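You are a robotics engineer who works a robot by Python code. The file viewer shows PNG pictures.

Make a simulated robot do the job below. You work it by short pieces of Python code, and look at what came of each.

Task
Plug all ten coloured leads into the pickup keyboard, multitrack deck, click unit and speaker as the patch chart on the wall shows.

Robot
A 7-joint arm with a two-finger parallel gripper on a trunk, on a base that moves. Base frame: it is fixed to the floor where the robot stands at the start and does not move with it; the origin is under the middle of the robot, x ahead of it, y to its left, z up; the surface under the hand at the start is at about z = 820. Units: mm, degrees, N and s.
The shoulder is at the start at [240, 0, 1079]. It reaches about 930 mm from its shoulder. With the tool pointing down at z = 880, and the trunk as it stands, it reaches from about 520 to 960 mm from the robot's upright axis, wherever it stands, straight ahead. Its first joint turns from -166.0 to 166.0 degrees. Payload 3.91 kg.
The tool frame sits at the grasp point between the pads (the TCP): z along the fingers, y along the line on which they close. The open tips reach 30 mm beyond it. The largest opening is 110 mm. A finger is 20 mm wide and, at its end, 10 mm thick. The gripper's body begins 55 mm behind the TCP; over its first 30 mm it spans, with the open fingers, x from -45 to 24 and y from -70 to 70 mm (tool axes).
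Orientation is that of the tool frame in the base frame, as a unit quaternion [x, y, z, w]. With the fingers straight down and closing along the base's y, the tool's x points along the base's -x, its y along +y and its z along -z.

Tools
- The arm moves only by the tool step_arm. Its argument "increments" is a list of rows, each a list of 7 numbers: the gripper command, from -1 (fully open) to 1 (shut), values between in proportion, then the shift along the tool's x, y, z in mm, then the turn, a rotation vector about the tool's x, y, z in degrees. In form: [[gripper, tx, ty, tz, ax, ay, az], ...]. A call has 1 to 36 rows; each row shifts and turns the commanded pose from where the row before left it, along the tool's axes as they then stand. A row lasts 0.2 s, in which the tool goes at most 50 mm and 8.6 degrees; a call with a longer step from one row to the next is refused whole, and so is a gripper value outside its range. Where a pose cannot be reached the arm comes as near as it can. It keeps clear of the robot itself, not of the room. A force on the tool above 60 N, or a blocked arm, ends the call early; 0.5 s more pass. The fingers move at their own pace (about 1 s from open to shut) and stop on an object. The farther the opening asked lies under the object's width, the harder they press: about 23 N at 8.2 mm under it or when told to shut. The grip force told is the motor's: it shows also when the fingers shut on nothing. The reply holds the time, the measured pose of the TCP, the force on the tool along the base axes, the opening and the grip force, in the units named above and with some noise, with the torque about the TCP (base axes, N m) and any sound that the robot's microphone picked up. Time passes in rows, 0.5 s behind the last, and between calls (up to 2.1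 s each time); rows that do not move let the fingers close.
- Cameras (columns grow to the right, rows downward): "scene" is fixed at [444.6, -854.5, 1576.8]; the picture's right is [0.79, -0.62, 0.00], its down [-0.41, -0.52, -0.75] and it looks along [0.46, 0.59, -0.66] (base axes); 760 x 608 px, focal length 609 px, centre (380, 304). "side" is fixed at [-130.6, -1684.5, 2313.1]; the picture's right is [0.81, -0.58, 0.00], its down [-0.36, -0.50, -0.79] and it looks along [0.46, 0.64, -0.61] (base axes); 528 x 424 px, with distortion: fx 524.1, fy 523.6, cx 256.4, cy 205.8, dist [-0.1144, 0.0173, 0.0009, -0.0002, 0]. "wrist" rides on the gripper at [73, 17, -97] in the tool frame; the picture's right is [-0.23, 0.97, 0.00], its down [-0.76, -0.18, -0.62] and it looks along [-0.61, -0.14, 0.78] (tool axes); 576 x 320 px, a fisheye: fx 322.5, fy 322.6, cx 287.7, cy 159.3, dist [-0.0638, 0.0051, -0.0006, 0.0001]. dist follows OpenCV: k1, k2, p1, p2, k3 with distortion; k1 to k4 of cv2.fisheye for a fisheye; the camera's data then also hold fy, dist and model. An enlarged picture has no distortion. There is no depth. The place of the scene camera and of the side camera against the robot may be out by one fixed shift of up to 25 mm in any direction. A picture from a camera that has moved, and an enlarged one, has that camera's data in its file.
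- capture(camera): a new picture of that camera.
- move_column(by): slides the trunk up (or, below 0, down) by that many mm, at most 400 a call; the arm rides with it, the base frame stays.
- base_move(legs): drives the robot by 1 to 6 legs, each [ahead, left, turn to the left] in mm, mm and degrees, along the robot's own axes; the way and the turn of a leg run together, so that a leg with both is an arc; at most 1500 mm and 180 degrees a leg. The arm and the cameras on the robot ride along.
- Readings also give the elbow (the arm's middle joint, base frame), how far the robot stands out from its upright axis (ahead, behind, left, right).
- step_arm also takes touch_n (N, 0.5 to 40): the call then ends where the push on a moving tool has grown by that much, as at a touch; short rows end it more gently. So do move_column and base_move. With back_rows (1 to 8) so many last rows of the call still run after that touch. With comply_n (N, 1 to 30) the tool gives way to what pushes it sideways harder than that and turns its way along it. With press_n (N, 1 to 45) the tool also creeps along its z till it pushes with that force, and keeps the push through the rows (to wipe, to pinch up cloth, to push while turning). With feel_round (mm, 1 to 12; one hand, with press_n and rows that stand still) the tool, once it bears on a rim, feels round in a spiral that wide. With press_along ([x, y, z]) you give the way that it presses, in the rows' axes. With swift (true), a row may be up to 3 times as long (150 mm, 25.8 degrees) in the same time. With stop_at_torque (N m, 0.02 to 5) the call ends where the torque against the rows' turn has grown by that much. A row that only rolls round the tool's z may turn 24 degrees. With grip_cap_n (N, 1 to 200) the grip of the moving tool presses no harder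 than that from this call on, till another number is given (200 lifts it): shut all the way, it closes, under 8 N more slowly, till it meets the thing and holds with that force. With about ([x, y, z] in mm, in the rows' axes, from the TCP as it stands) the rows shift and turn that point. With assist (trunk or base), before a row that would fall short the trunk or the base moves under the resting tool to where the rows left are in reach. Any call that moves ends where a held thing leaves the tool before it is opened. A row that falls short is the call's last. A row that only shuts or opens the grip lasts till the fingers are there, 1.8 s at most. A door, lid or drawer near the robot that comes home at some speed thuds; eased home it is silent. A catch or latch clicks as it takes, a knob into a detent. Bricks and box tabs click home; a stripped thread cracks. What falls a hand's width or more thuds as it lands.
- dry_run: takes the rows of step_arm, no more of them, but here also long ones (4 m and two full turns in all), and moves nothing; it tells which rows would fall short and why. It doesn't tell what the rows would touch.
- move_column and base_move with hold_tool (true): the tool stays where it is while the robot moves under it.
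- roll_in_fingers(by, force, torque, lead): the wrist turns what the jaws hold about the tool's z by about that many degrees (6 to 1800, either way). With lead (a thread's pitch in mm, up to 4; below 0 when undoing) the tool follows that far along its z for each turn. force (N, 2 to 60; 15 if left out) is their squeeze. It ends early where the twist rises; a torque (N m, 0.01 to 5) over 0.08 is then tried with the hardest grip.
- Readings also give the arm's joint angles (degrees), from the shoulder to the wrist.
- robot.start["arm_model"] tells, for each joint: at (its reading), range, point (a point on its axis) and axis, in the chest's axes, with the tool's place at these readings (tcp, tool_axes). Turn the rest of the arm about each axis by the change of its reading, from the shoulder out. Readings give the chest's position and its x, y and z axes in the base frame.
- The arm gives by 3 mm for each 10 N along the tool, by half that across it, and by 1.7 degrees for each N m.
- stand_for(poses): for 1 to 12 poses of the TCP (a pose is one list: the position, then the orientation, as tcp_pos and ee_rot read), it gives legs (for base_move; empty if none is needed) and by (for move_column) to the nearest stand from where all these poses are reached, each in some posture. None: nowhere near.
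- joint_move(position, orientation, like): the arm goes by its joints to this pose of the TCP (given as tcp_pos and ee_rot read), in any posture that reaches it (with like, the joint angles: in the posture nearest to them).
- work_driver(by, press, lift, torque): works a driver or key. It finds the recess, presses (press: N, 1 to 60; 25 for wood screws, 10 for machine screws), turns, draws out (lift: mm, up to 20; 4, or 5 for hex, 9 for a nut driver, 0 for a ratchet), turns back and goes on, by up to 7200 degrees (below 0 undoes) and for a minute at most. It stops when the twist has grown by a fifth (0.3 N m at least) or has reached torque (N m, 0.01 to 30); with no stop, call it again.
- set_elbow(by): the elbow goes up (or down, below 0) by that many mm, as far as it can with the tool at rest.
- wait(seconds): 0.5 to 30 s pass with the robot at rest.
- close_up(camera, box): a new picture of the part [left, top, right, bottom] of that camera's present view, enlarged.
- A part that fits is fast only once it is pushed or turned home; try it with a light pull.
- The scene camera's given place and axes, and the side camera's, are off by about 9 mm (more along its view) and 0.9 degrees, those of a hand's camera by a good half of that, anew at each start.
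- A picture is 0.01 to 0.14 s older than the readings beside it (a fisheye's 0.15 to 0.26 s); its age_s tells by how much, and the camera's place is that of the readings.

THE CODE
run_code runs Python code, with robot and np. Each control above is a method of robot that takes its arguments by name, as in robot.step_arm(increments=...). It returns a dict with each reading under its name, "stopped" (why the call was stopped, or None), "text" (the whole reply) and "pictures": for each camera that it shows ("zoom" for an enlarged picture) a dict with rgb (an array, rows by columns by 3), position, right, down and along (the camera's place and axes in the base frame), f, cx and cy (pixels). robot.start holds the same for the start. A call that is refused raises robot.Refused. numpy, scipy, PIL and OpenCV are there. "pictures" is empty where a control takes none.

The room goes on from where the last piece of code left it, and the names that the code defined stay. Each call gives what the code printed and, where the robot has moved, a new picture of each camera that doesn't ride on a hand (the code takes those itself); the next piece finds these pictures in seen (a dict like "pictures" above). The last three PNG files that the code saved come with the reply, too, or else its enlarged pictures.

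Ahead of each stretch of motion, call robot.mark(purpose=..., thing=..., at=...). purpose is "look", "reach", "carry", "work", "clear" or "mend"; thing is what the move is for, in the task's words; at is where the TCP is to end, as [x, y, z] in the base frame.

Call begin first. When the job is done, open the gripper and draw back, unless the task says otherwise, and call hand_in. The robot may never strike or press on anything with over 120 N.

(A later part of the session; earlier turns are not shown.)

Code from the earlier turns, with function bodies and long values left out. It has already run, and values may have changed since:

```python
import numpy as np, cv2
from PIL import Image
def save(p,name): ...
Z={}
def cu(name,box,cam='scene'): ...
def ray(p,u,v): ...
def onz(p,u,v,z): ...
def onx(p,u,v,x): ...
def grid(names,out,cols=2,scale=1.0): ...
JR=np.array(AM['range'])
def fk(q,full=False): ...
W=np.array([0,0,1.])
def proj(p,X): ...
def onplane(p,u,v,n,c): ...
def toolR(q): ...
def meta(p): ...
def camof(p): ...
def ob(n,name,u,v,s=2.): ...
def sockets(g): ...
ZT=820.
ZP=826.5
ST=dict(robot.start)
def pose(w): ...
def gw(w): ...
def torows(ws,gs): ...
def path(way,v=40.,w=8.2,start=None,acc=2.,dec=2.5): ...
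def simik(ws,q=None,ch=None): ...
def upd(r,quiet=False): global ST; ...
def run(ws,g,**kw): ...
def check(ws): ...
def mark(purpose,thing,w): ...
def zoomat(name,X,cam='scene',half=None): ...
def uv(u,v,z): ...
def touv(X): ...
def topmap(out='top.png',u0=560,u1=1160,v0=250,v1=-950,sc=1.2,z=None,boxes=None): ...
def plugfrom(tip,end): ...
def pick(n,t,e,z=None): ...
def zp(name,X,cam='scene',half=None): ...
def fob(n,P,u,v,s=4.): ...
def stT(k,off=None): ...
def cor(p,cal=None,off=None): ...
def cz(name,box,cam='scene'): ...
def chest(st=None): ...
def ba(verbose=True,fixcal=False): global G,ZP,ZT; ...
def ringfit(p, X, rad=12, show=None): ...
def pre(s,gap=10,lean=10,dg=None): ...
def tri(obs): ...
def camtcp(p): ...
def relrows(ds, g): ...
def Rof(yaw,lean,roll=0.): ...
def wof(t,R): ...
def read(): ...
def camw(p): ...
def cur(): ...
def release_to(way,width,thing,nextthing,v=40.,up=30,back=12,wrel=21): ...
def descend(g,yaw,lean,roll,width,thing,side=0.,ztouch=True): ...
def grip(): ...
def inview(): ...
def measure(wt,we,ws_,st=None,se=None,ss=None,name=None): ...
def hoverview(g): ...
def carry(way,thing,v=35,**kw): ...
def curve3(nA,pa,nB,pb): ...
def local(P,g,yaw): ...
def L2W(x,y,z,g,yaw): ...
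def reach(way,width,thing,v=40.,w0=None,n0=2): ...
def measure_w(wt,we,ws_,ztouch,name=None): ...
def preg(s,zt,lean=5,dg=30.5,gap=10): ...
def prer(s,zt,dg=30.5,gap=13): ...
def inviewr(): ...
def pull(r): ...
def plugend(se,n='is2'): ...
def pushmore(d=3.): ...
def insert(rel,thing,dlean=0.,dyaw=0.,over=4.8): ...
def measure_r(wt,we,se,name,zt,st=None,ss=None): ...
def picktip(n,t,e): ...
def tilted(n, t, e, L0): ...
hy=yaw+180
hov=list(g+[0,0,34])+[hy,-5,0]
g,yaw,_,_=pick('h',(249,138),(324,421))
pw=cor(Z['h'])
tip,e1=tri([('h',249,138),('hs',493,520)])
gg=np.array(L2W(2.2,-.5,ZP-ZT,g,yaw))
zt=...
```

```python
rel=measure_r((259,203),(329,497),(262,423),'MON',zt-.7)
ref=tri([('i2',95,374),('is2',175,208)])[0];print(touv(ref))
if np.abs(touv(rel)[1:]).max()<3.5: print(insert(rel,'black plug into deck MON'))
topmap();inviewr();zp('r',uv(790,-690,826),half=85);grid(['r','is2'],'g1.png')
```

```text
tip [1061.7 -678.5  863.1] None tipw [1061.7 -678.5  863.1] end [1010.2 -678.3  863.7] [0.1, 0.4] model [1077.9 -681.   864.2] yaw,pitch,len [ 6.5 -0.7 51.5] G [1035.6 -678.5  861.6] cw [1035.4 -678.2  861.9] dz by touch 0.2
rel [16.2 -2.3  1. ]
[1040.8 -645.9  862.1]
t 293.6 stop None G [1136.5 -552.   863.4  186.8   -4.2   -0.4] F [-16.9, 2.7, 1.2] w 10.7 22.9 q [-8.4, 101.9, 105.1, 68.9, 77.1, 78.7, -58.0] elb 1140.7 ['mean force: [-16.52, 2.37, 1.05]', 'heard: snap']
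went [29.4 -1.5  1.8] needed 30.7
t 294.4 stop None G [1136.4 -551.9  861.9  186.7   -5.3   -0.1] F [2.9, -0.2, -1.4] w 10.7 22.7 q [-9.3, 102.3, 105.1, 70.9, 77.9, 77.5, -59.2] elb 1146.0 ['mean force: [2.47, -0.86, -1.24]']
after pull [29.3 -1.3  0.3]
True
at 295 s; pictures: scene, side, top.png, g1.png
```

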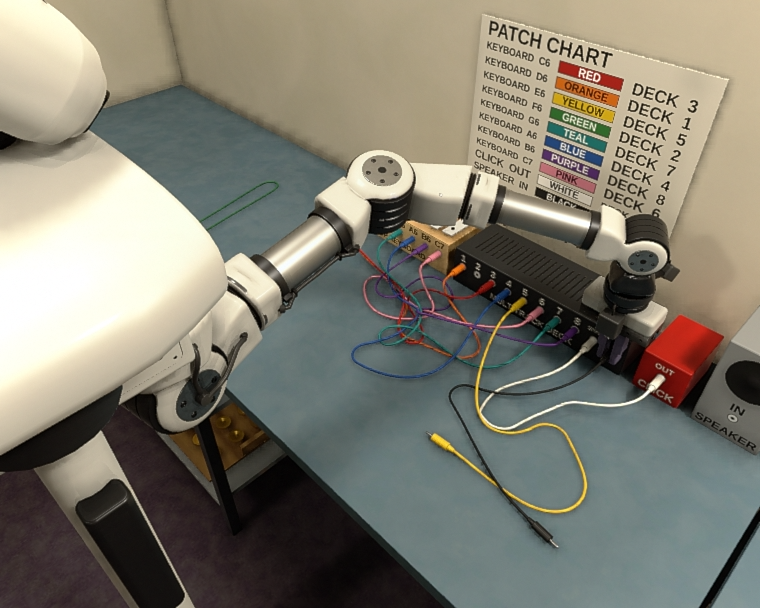

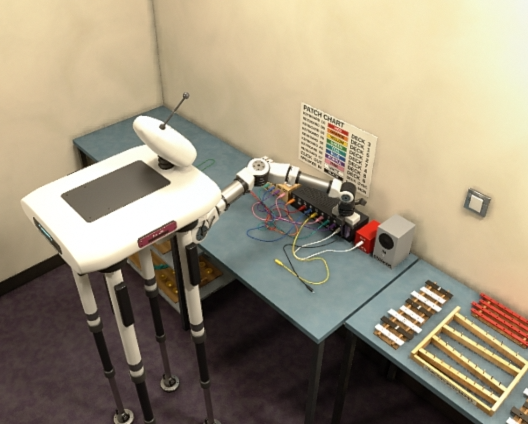

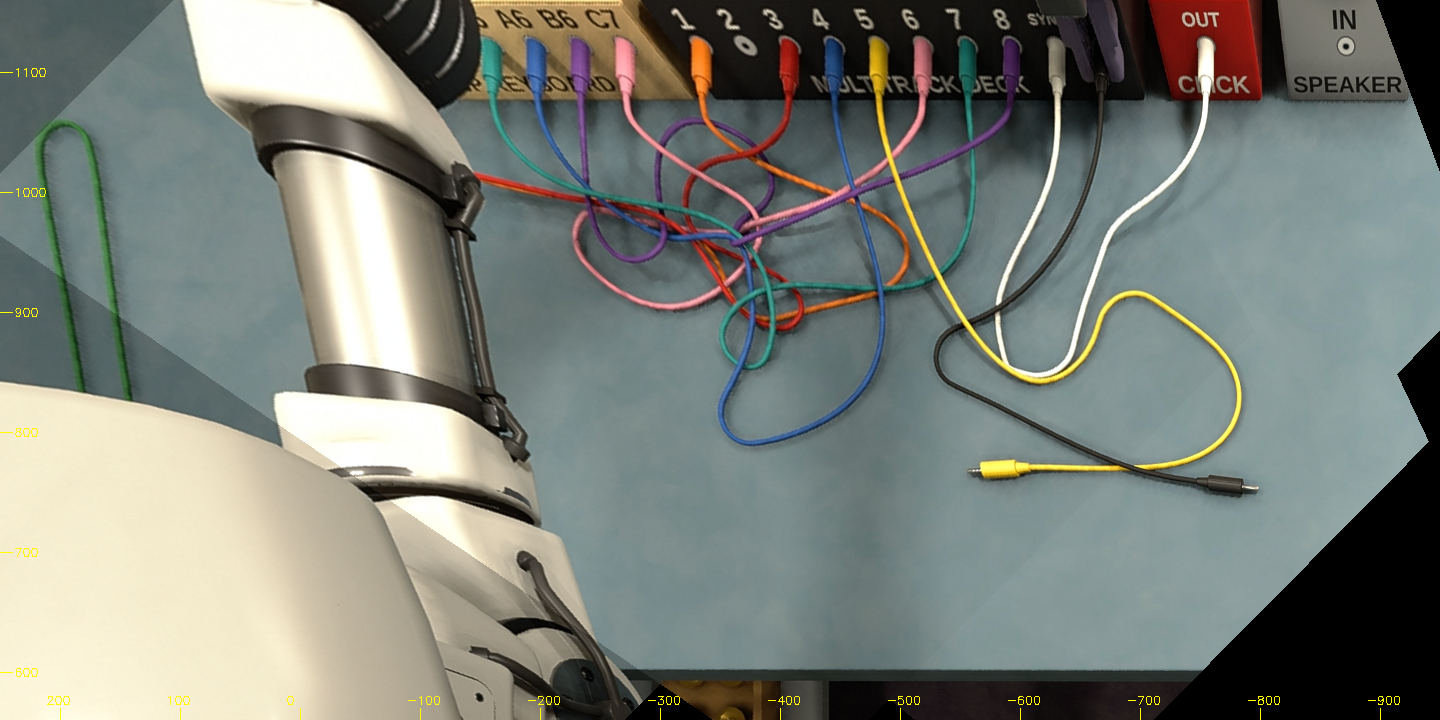

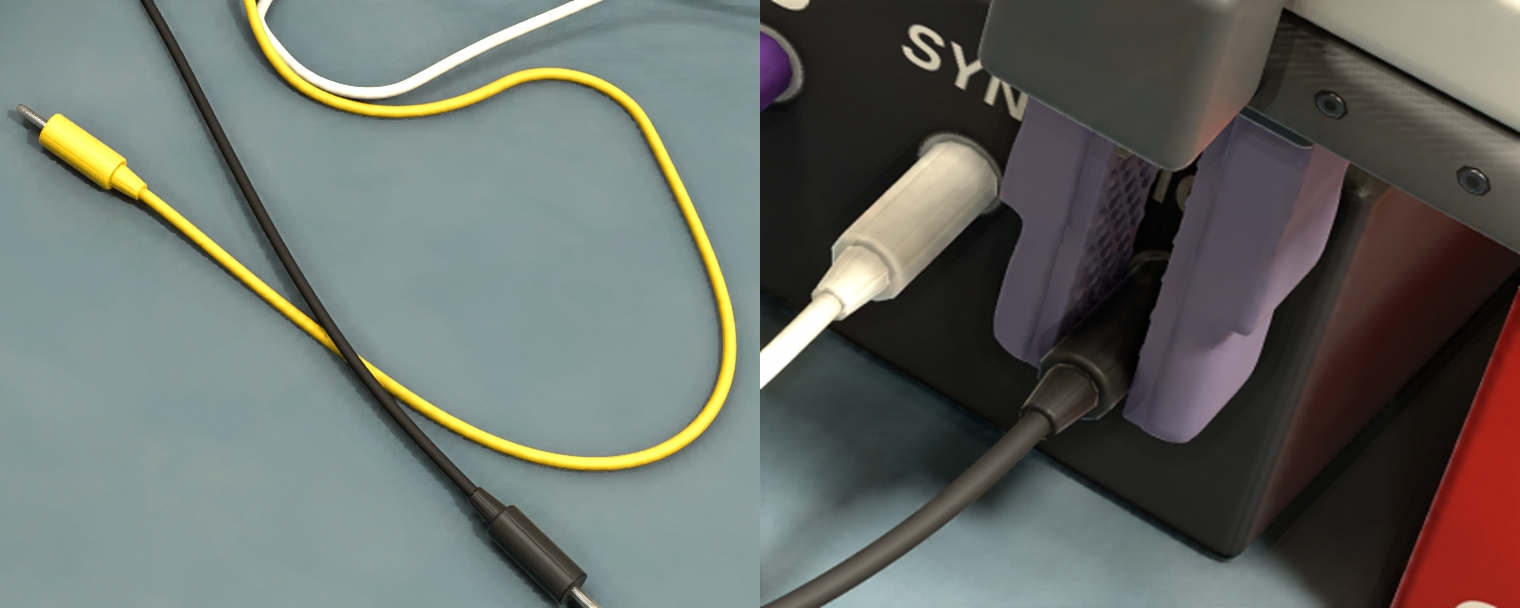

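```python
import inspect
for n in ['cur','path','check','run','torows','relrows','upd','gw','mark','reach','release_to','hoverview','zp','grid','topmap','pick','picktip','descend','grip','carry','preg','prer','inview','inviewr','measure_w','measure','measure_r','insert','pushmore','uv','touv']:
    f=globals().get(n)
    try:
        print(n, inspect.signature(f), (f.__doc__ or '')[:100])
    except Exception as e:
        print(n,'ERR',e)
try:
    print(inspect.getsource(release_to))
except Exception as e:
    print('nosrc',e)
print(cur())
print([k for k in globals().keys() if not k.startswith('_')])
```

```text
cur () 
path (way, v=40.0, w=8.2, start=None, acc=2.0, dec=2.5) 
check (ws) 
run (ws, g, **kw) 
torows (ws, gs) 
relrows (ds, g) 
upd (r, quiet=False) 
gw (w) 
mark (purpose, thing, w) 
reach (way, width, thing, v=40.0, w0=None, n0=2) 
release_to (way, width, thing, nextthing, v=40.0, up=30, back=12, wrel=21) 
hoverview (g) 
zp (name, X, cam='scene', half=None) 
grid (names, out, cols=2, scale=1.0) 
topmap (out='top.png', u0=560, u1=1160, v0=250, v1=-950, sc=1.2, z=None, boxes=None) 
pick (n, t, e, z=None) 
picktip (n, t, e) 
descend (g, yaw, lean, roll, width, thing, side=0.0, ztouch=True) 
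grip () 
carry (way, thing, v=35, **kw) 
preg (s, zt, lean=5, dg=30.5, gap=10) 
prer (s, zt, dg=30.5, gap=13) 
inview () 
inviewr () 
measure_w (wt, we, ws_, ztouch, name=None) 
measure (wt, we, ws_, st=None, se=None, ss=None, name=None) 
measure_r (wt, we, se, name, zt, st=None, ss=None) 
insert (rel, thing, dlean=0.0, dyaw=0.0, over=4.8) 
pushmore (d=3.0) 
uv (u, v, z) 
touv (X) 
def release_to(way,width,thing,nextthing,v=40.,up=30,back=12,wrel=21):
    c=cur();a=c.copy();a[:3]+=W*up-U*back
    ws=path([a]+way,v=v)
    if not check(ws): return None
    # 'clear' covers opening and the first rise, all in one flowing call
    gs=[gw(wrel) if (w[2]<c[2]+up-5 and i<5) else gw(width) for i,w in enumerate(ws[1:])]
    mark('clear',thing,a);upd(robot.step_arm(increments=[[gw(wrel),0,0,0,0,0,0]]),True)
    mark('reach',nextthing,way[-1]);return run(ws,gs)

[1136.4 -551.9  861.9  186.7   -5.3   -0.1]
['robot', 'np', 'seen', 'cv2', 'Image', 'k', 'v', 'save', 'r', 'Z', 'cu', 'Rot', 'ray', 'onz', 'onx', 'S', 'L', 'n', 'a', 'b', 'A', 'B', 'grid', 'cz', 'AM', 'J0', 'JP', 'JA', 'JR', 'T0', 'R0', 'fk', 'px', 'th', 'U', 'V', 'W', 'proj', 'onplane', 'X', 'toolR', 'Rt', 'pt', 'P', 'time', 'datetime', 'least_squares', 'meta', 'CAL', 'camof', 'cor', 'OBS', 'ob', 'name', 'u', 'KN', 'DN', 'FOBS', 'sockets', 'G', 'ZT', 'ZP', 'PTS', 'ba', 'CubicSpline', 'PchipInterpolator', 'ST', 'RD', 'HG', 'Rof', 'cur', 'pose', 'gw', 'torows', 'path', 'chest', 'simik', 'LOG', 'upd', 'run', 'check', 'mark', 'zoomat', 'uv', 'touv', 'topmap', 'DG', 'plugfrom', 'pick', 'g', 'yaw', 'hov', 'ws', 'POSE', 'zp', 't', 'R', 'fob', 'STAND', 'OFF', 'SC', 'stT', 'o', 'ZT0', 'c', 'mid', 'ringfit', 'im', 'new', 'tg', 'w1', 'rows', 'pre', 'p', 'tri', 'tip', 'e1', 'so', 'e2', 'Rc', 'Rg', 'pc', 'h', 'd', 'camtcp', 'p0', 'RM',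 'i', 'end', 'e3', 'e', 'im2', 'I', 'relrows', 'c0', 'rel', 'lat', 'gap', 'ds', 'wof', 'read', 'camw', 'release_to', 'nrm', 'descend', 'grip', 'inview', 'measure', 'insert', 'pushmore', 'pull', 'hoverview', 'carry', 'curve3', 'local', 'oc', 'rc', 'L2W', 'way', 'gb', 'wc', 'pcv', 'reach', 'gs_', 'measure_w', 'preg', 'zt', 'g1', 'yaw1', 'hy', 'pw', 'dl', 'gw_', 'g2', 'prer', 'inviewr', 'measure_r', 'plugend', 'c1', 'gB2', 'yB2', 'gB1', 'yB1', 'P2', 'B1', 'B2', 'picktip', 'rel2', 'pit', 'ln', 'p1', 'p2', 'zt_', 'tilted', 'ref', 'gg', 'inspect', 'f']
at 295 s; pictures: none, as the robot has not moved
```

```python
topmap('top.png',u0=600,u1=1120,v0=-380,v1=-1000,sc=2.0)
zp('a',uv(800,-700,830),half=110);zp('b',uv(900,-760,830),half=110);grid(['a','b'],'g1.png')
Image.fromarray(np.asarray(robot.capture(camera='scene')['pictures']['scene']['rgb']).astype(np.uint8)).save('s.png')
print(ST['joint angles'],ST['tcp_pos'],ST['width'])
```

```text
[-9.3, 102.3, 105.1, 70.9, 77.9, 77.5, -59.2] [1133.7, -553.5, 888.4] 10.7
at 295 s; pictures: top.png, g1.png, s.png
```

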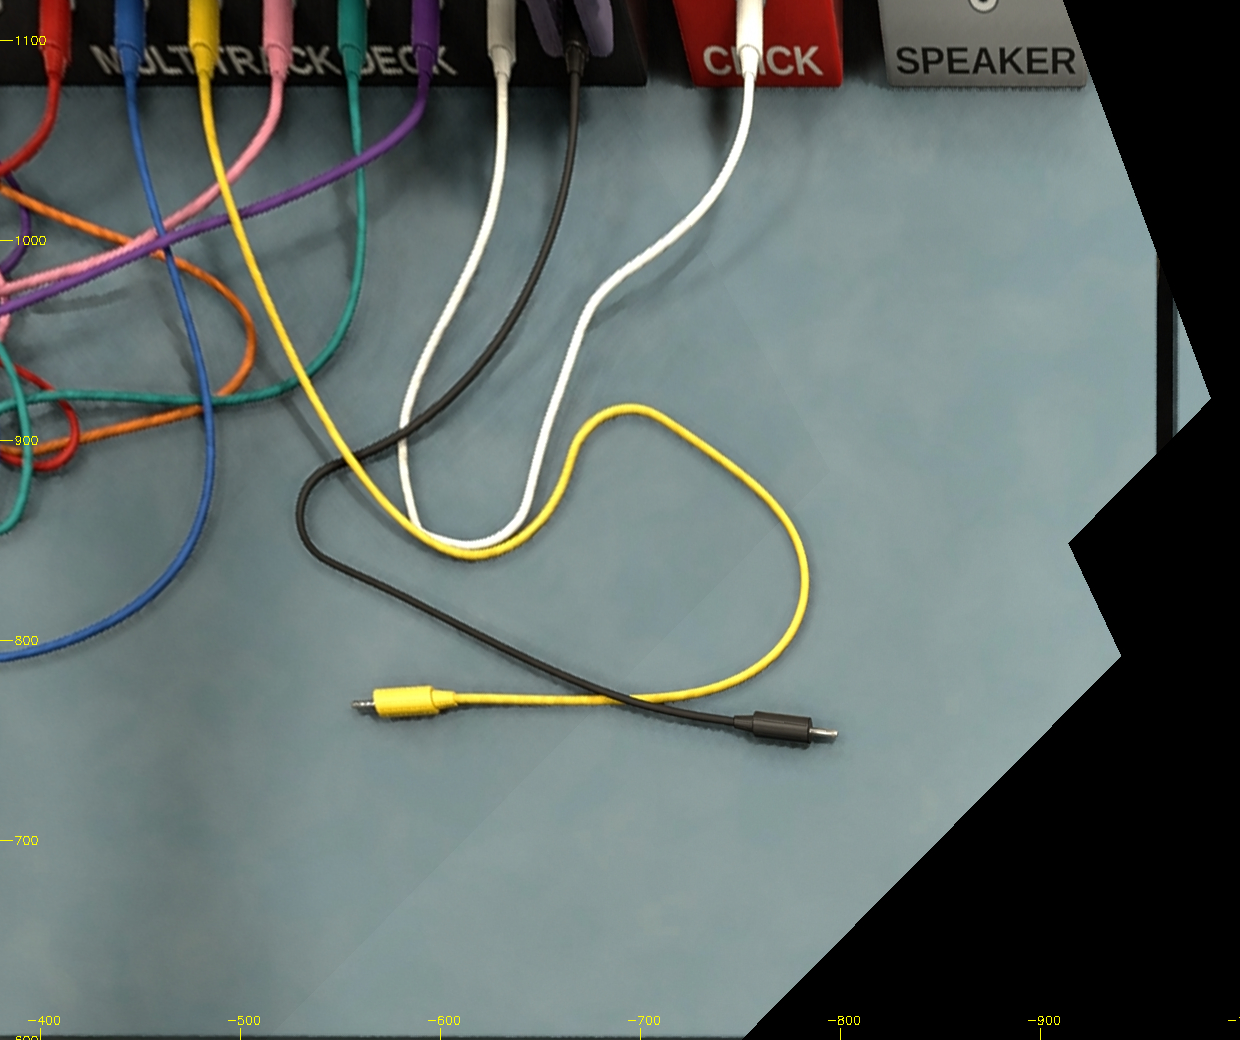

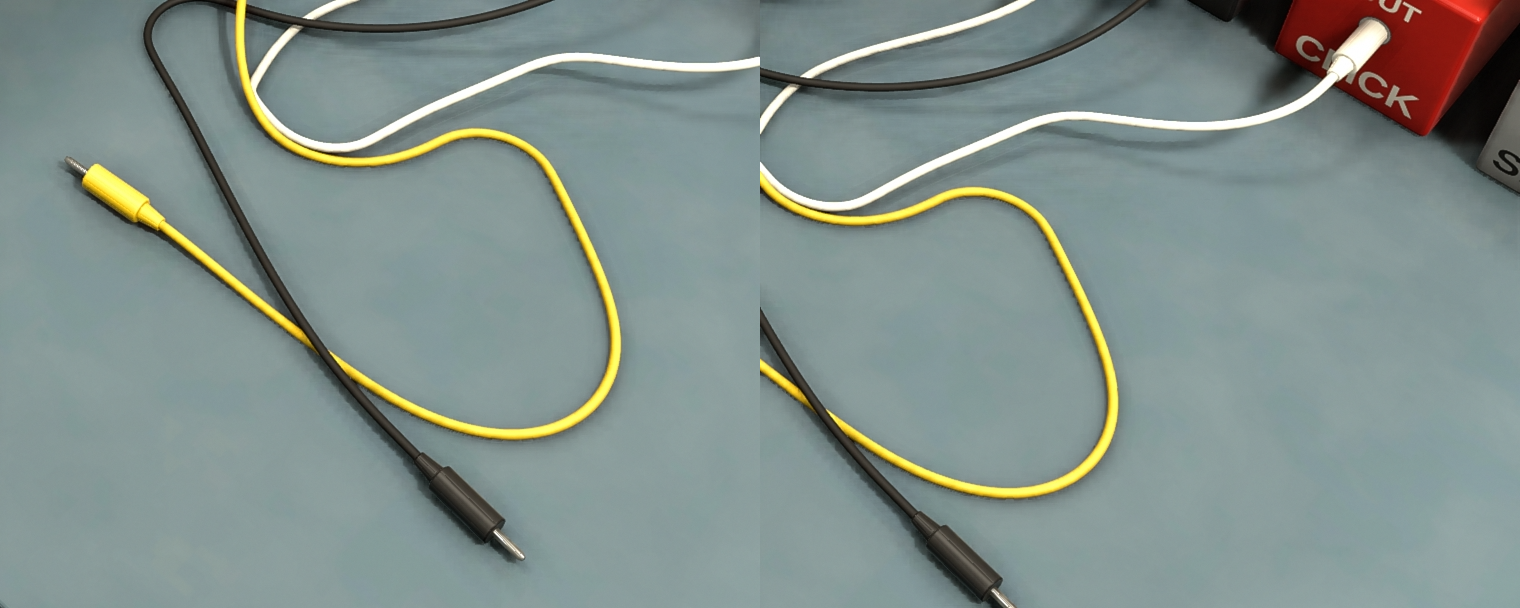

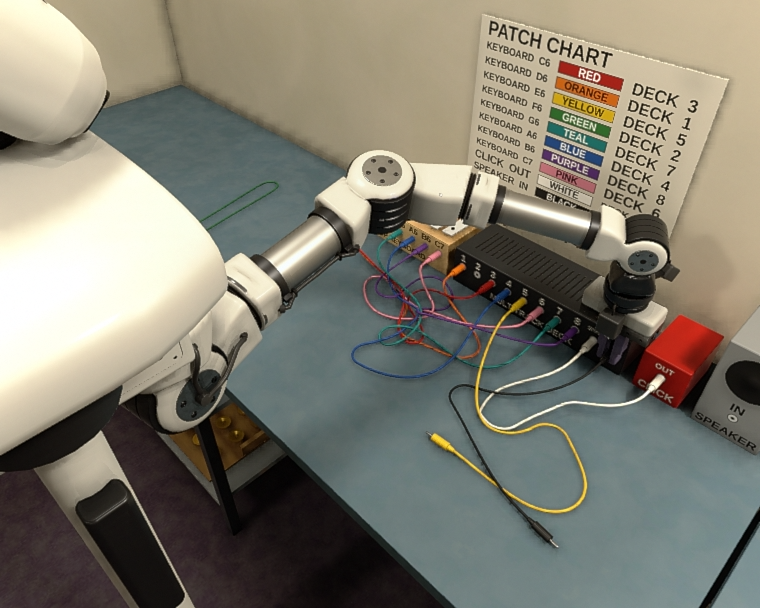

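```python
print(JR)
c=cur()
def P6(u,v,z,yaw,lean=0,roll=0): return list(uv(u,v,z))+[yaw,lean,roll]
def dry(way,start=None):
    ws=np.array([cur() if start is None else start]+way,float)
    # subdivide turns over 80 deg
    out=[ws[0]]
    for a_,b_ in zip(ws[:-1],ws[1:]):
        n=int(max(1,np.ceil(abs(b_[3]-a_[3])/80)))
        out+=[a_+(b_-a_)*k/n for k in range(1,n+1)]
    out=np.array(out)
    fine=np.concatenate([np.linspace(a_,b_,8,endpoint=False) for a_,b_ in zip(out[:-1],out[1:])]+[out[-1:]])
    o=simik(fine)[::8]
    for w,q in zip(out,o): print('  ',np.round(touv(w[:3])),np.round(w[3:]),np.round(q))
    print(robot.dry_run(increments=torows(out,[0]*(len(out)-1)))['text'])
up=P6(1030,-680,900,186.7,-5)
print('J reverse');dry([up,P6(795,-772,860,140),P6(795,-772,824,140),P6(970,-870,850,150),P6(860,-720,860,290),P6(860,-720,825,290,-5),P6(830,-600,930,260,-5),P6(1030,-131,880,186.7,-5)])
print('Ka short');dry([up,P6(900,-760,900,60,10),P6(756,-772,860,-70,28),P6(756,-772,828,-70,28),P6(900,-850,880,-20,28),P6(1030,-874,866,6.65,28)])
print('Y2 fwd');dry([up,P6(860,-720,860,125),P6(860,-720,825,125,5),P6(830,-600,930,90,5),P6(1030,-131,880,6.65,5),P6(1050,-131,863,6.65,5)])
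```

```text
[[-164.  164.]
 [ -66.  124.]
 [-147.  147.]
 [   2.  147.]
 [-164.  164.]
 [-115.  115.]
 [-172.  172.]]
J reverse
   [1065. -680.  862.] [187.  -5.  -0.] [  -9.  102.  105.   71.   78.   77.  -59. 1143.    0.]
   [1030. -680.  900.] [187.  -5.   0.] [ -13.  107.  102.   79.   76.   79.  -64. 1172.    0.]
   [ 795. -772.  860.] [140.   0.   0.] [  -5.  106.   99.  108.   78.   76.  -53. 1168.    0.]
   [ 795. -772.  824.] [140.   0.   0.] [  -5.  103.  103.  108.   81.   74.  -54. 1150.    0.]
   [ 970. -870.  850.] [150.   0.   0.] [  16.   97.  103.   55.   76.   83.  -32. 1114.    0.]
   [ 915. -795.  855.] [220.   0.   0.] [   0.  106.  106.   84.   72.   76. -113. 1163.    0.]
   [ 860. -720.  860.] [290.   0.   0.] [ -11.  117.  110.  106.   67.   65. -188. 1229.    0.]
   [ 860. -720.  825.] [290.  -5.   0.] [  -6.  114.  115.  102.   68.   68. -189. 1209.    0.]
   [ 830. -600.  930.] [260.  -5.   0.] [ -33.  125.   96.  121.   64.   72. -155. 1280.    0.]
   [1030. -131.  880.] [187.  -5.   0.] [ -65.  101.   99.   76.   78.   79.   -9. 1137.    0.]
would fall short: row 6, 7, 8 (row 6: joint 2, 7 at its end (1 is at the shoulder); short by 14.0 mm and 11.0 degrees; another posture of the arm reaches the last pose; with assist the robot looks for a place from which the rows are in reach)
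Ka short
   [1065. -680.  862.] [187.  -5.  -0.] [  -9.  102.  105.   71.   78.   77.  -59. 1143.    0.]
   [1030. -680.  900.] [187.  -5.   0.] [ -13.  107.  102.   79.   76.   79.  -64. 1172.    0.]
   [ 965. -720.  900.] [123.   2.   0.] [  -9.  104.   98.   82.   75.   87.   -8. 1157.    0.]
   [ 900. -760.  900.] [60. 10.  0.] [  -3.  105.   97.   92.   82.   91.   39. 1163.    0.]
   [ 828. -766.  880.] [-5. 19.  0.] [  -8.  106.   96.  117.   98.   80.   81. 1171.    0.]
   [ 756. -772.  860.] [-70.  28.   0.] [ -21.  102.   97.  132.  104.   54.  140. 1144.    0.]
   [ 756. -772.  828.] [-70.  28.   0.] [ -20.   99.  102.  131.  110.   53.  138. 1124.    0.]
   [ 900. -850.  880.] [-20.  28.   0.] [  -1.  101.   98.  103.  109.   73.  101. 1140.    0.]
   [1030. -874.  866.] [ 7. 28.  0.] [  13.   97.  101.   67.  108.   78.   97. 1111.    0.]
every row is in reach
Y2 fwd
   [1065. -680.  862.] [187.  -5.  -0.] [  -9.  102.  105.   71.   78.   77.  -59. 1143.    0.]
   [1030. -680.  900.] [187.  -5.   0.] [ -13.  107.  102.   79.   76.   79.  -64. 1172.    0.]
   [ 860. -720.  860.] [125.   0.   0.] [ -14.  104.   99.  106.   79.   78.  -27. 1159.    0.]
   [ 860. -720.  825.] [125.   5.   0.] [ -10.  102.  103.  102.   79.   80.  -26. 1141.    0.]
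   [ 830. -600.  930.] [90.  5.  0.] [ -33.  110.   87.  121.   73.   87.   10. 1198.    0.]
   [ 930. -366.  905.] [48.  5.  0.] [ -63.  100.   88.  114.   85.   88.   87. 1142.    0.]
   [1030. -131.  880.] [7. 5. 0.] [ -66.   94.   90.   76.   87.   86.  170. 1100.    0.]
   [1050. -131.  863.] [7. 5. 0.] [ -62.   92.   91.   70.   88.   85.  172. 1091.    0.]
every row is in reach
at 295 s; pictures: scene, side
```

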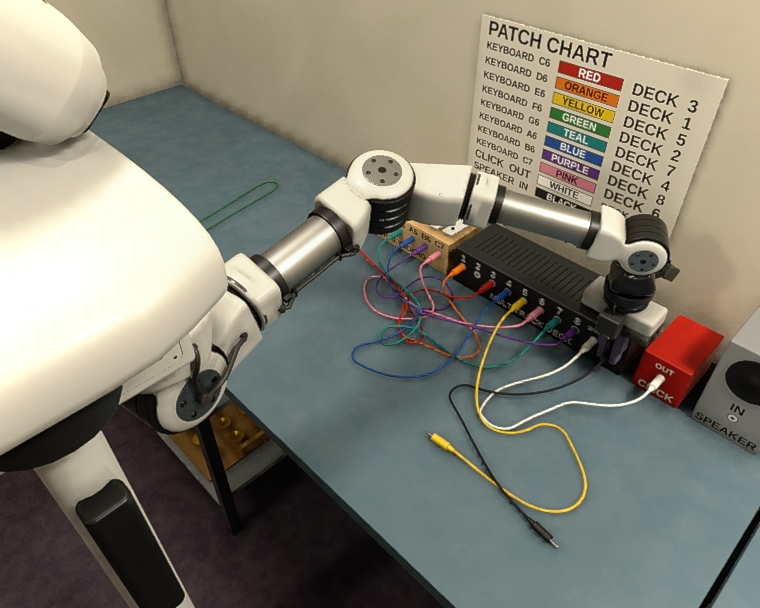

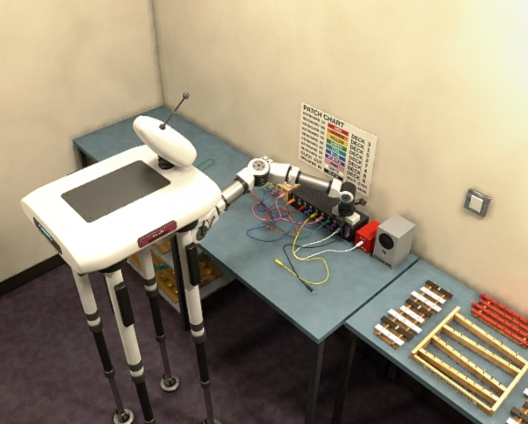

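```python
p=cor(Z['a']);A_=onz(p,575,421,ZT+2.3);B_=onz(p,602,396,ZT+2.3);gp=(A_+B_)/2;d=A_-B_
yp=np.degrees(np.arctan2(d[1],d[0]));print(touv(gp),yp)
gp[2]=ZT+4.5
way=[P6(930,-740,895,175,-2),list(gp+[0,0,32])+[yp,0,0]]
r=release_to(way,14,'black lead plug in MON','yellow lead',up=36)
hoverview(gp)
```

```text
[ 824.8 -782.3  821.6] -178.7485448591632
50 rows; q end [  -5.2   92.4   90.4  102.4   87.7   89.   268.5 1091.4    0. ] qmin [ -11.5   92.4   90.4   70.6   74.4   77.5  -68.3 1091.4] qmax [  -5.2  107.6  105.1  102.4   87.7   89.   268.5 1179.1] | would fall short: row 27, 28, 29, 30, 31, 32, 33, 34, 35, 36 (row 27: joint 7 at its end (1 is at the shoulder); short by 1.0 mm and 8.0 degrees; another posture of the arm reaches the last pose; with assist the robot looks for a place from which the rows are in reach)
at 295 s; pictures: scene, side, g1.png
```

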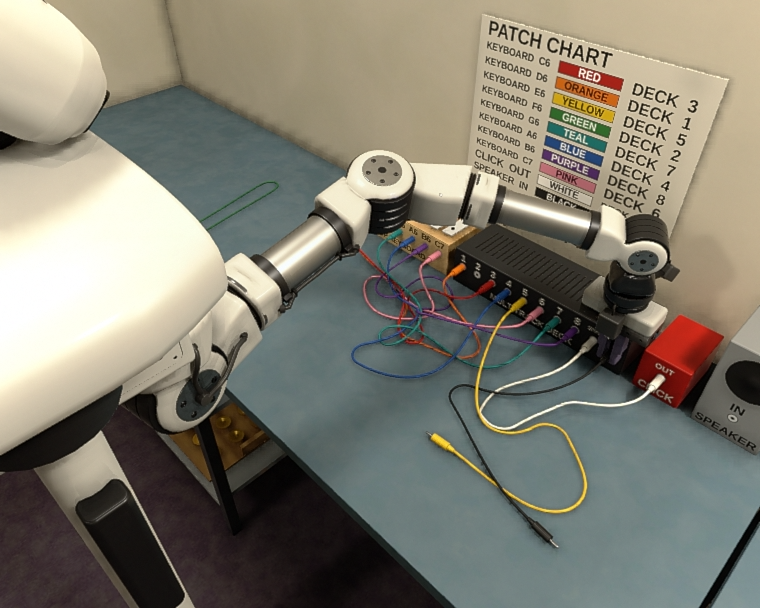

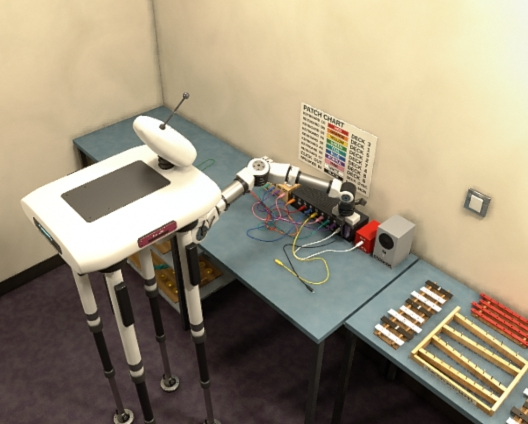

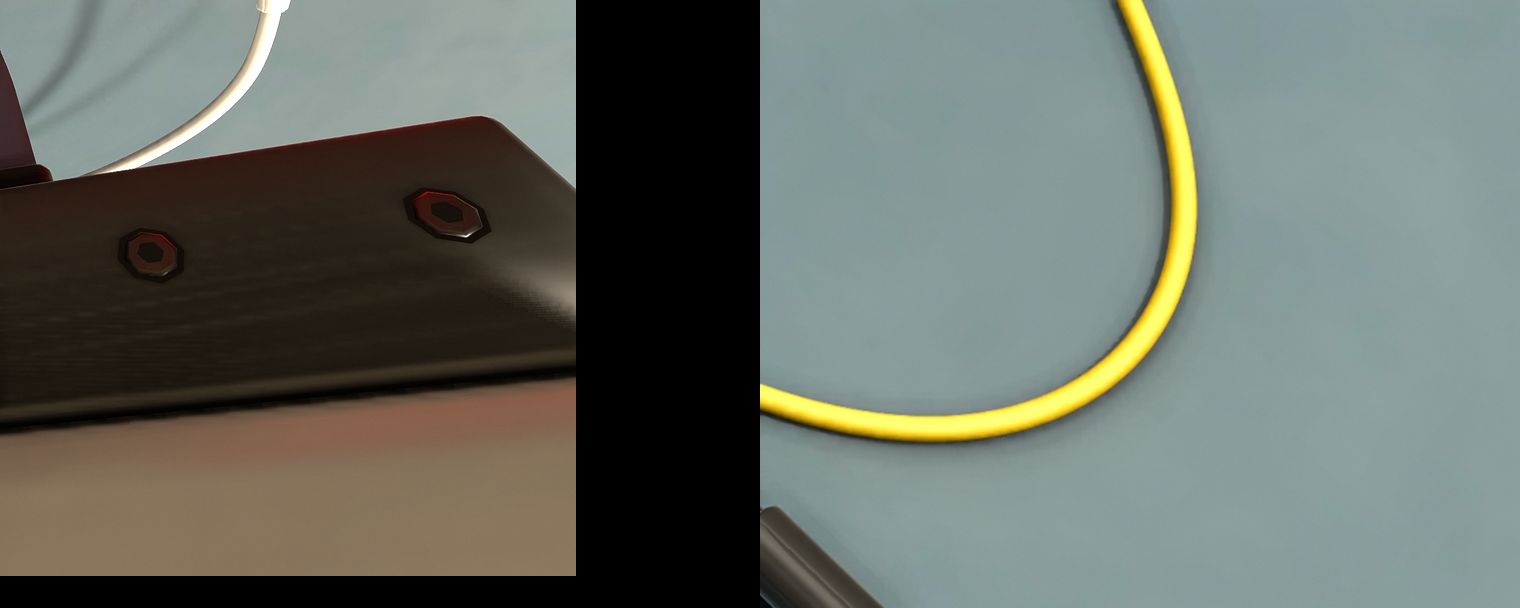

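```python
p=cor(Z['a']);A_=onz(p,545,432,ZT+2.3);B_=onz(p,578,419,ZT+2.3);gp=(A_+B_)/2;d=A_-B_
yp=np.degrees(np.arctan2(d[1],d[0]))%360;print(touv(gp),yp)
gp[2]=ZT+4.5
way=[P6(930,-740,895,175,-2),list(gp+[0,0,32])+[yp,0,0]]
r=release_to(way,14,'black lead plug in MON','yellow lead',up=36)
hoverview(gp)
```

```text
[ 810.9 -778.9  821.6] 163.33155376869234
10 rows; q end [  -4.2  106.3  101.3  105.1   76.8   75.3  -73.9 1170.6    0. ] qmin [ -11.4  102.2  100.    70.6   74.2   75.3  -73.9 1143.5] qmax [  -4.2  107.7  105.1  105.1   77.9   79.7  -59.  1180.2] | every row is in reach
t 297.8 stop None G [ 894.  -681.5  857.3  163.5    0.2    0.3] F [-0.5, -1.0, 0.0] w 14.2 0.1 q [-4.2, 106.3, 101.1, 105.2, 76.4, 75.2, -74.2] elb 1171.7 []
at 298 s; pictures: scene, side, g1.png
```

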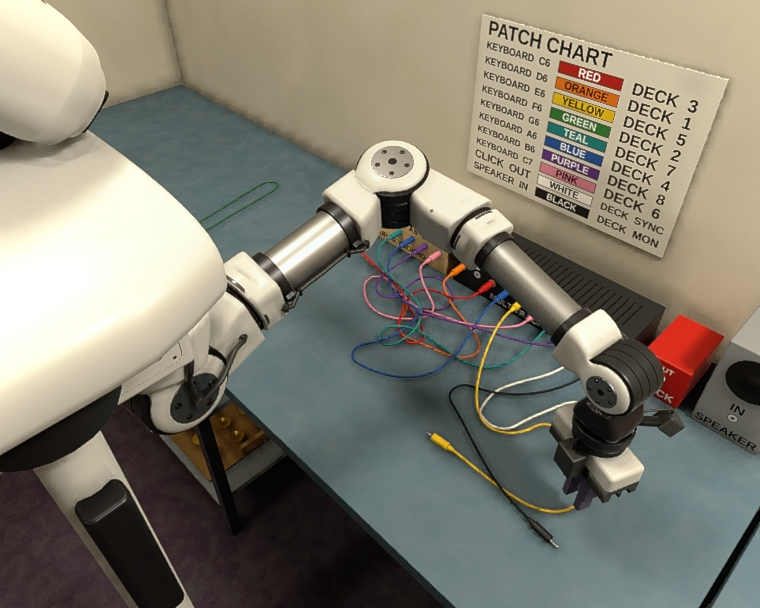

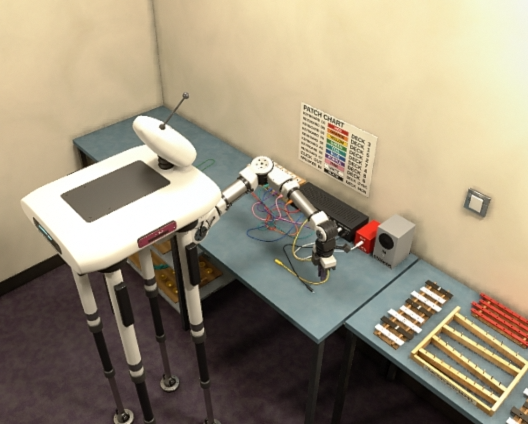

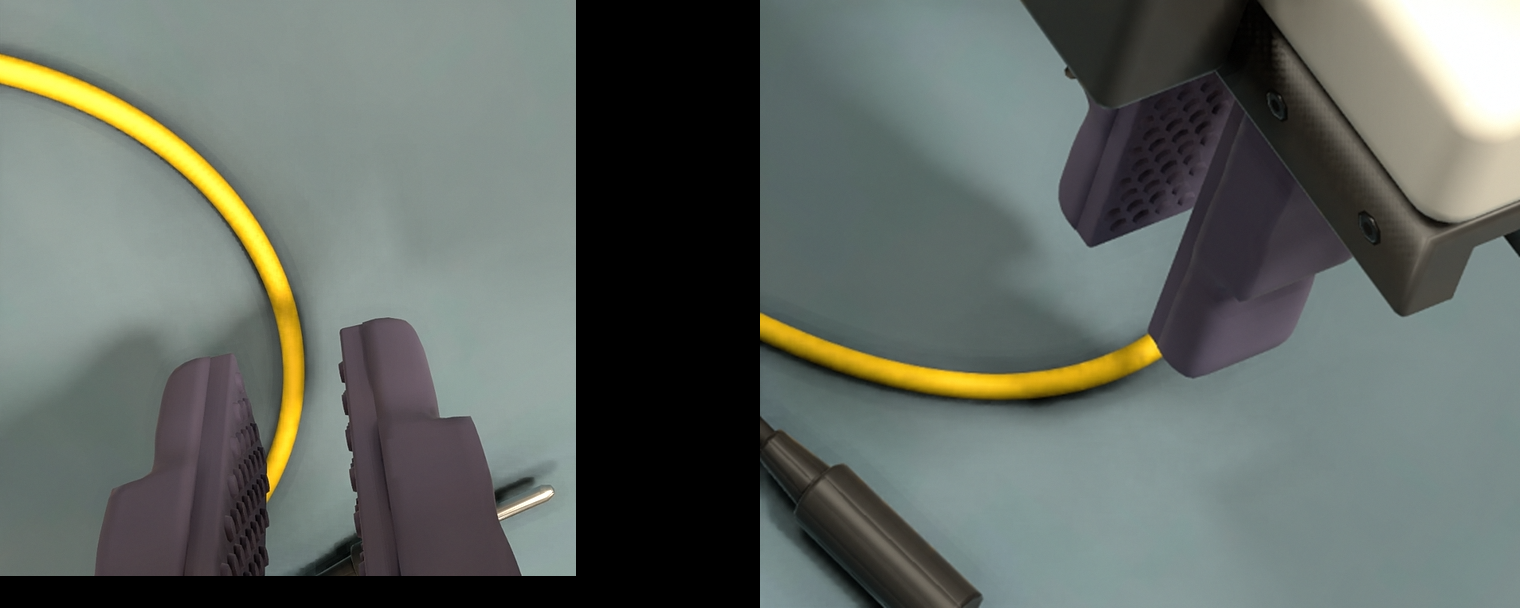

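```python
p=cor(Z['h']);A_=onz(p,292,340,ZT+2.3);B_=onz(p,268,268,ZT+2.3);M_=onz(p,284,303,ZT+2.3);print(touv(A_),touv(B_),touv(M_),np.degrees(np.arctan2(*(A_-B_)[[1,0]])))
g=M_.copy();g[2]=ZT+4.5
r=descend(g,163.3,0,0,14,'yellow lead')
r=upd(robot.step_arm(increments=[[1,0,0,0,0,0,0]]))
zp('hs',g,half=45);zp('h',g,'wrist',half=85);grid(['h','hs'],'g1.png')
```

```text
[ 806.2 -776.1  821.6] [ 819.1 -780.6  821.6] [ 812.5 -779.1  821.6] 167.3030805810537
t 300.3 stop stopped in row 10: the force on the tool changed by as much as was asked; the commanded pose now lies on the row's line, as far along as the tool got G [ 898.  -680.3  823.8  163.1    0.1   -0.2] F [-0.4, -0.1, 0.7] w 13.7 0.0 q [-3.3, 103.9, 104.4, 104.5, 79.6, 73.1, -74.0] elb 1153.6 []
t 301.1 stop None G [ 897.8 -680.3  823.8  163.1    0.2   -0.2] F [-0.3, 0.5, 0.0] w 2.9 22.8 q [-3.3, 103.9, 104.4, 104.6, 79.6, 73.1, -74.1] elb 1153.6 ['mean force: [0.34, 0.52, -0.06]']
at 301 s; pictures: scene, side, g1.png
```

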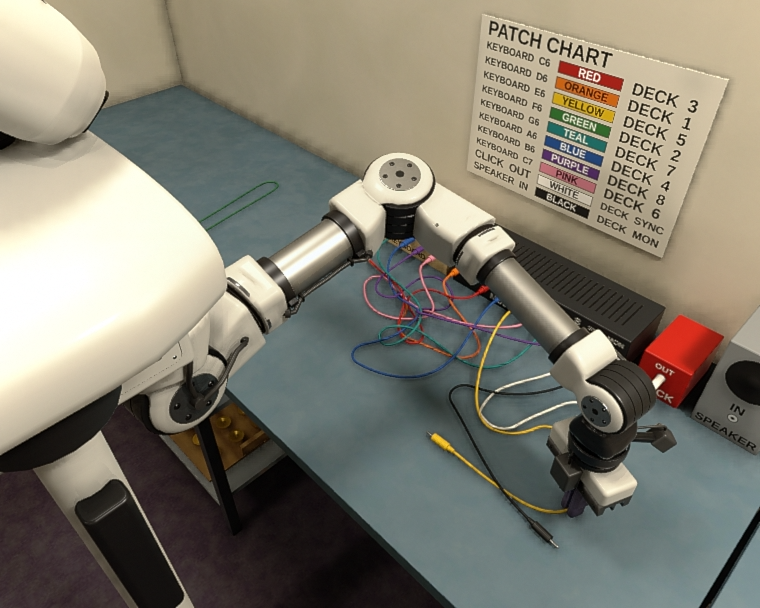

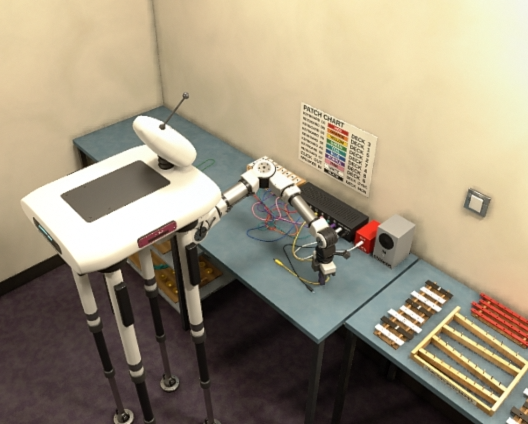

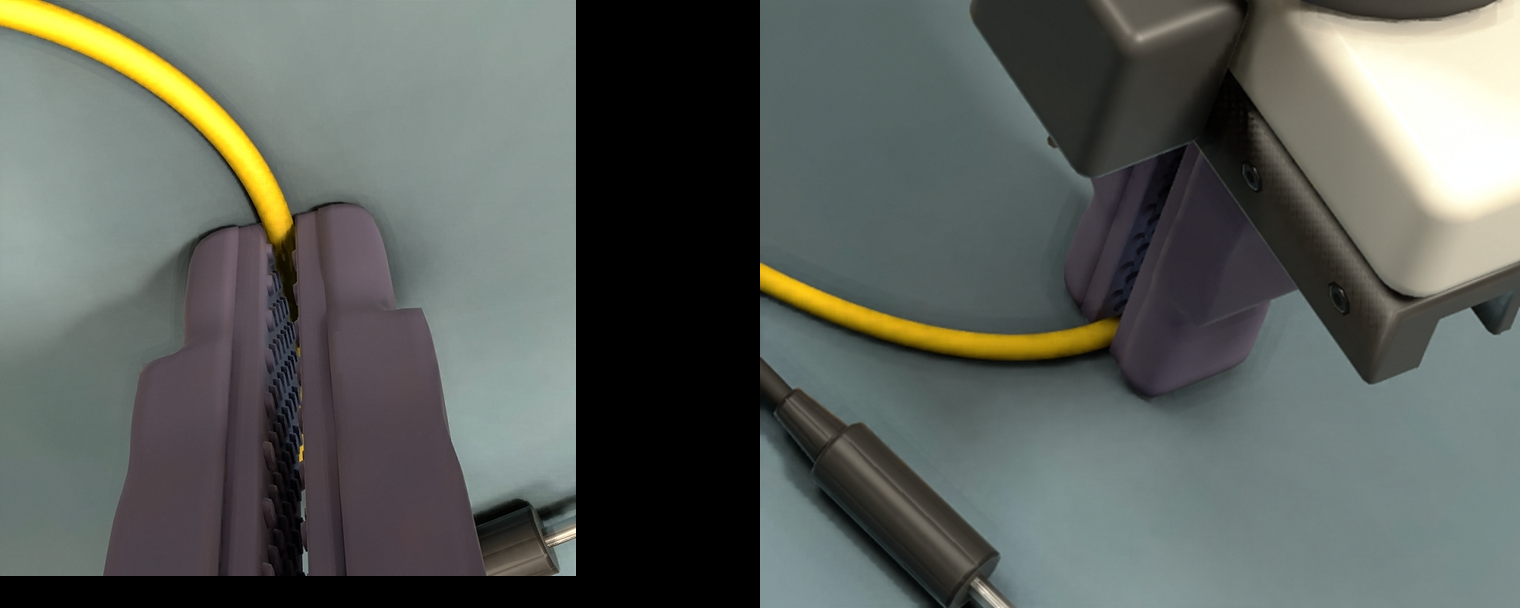

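```python
way=[P6(868,-808,830,188),P6(942,-878,830,215)]
ws=path(way,v=25,w=6)
if check(ws):
    mark('work','yellow lead',way[-1]);r=run(ws,1)
topmap('top.png',u0=600,u1=1120,v0=-380,v1=-1000,sc=2.0)
```

```text
11 rows; q end [  15.8   98.8  108.2   60.7   73.2   78.8 -101.5 1120.8    0. ] qmin [  -3.1   98.8  104.4   60.7   73.2   73.2 -101.5 1120.8] qmax [  15.8  103.9  108.2  104.3   79.5   78.8  -74.  1154.5] | every row is in reach
t 303.8 stop None G [1037.6 -761.3  830.4  215.    -0.1    0.2] F [-0.1, -1.1, 0.0] w 2.9 22.8 q [15.3, 98.9, 108.1, 61.5, 73.3, 78.6, -101.8] elb 1122.6 []
at 304 s; pictures: scene, side, top.png
```

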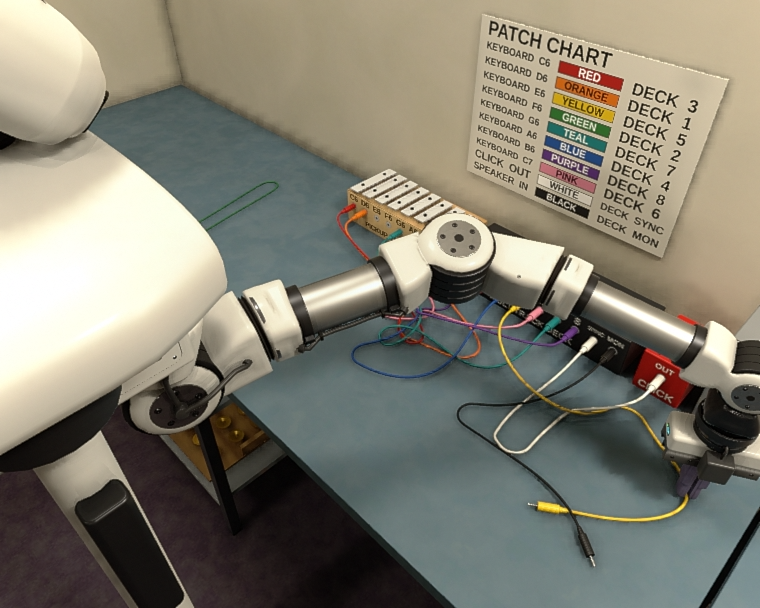

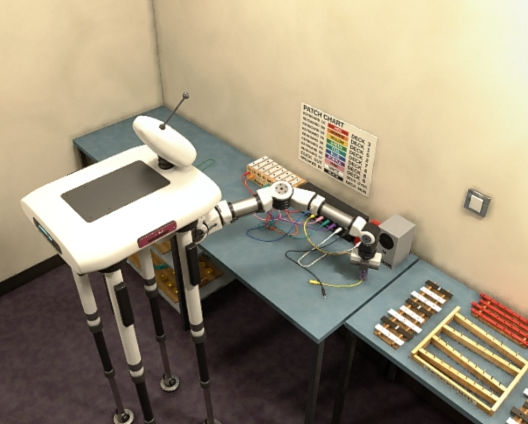

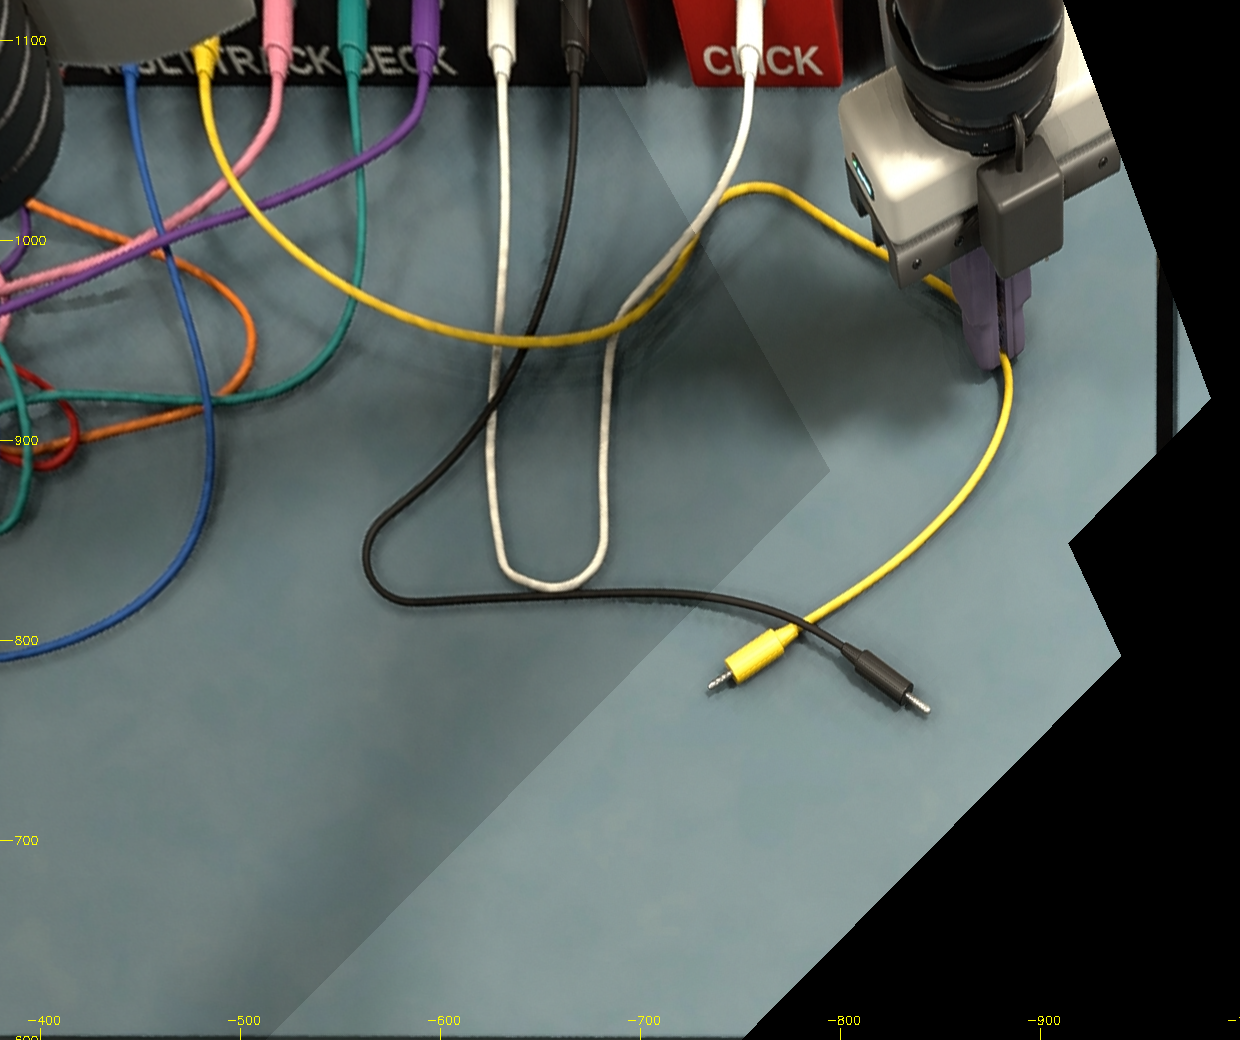

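```python
way=[P6(915,-848,920,200),P6(862,-795,1010,170),P6(835,-760,1068,150)]
ws=path(way,v=25,w=6)
if check(ws):
    mark('work','yellow lead',way[-1]);r=run(ws,1)
zp('a',uv(810,-750,900),half=130);zp('b',uv(790,-740,860),'side',half=50);grid(['a','b'],'g1.png')
```

```text
15 rows; q end [  -8.7  117.3   81.7   93.4   62.1   95.8  -51.2 1246.3    0. ] qmin [  -8.7   98.9   81.7   61.3   62.1   78.6 -101.7 1121.5] qmax [  15.4  117.3  108.1   93.4   73.3   95.8  -51.2 1246.3] | every row is in reach
t 307.7 stop None G [ 919.1 -660.6 1069.   150.1    0.2    0.1] F [-0.1, 0.3, 1.1] w 2.9 22.5 q [-7.8, 114.3, 79.1, 93.0, 64.7, 98.7, -52.6] elb 1230.2 []
at 310 s; pictures: scene, side, g1.png
```

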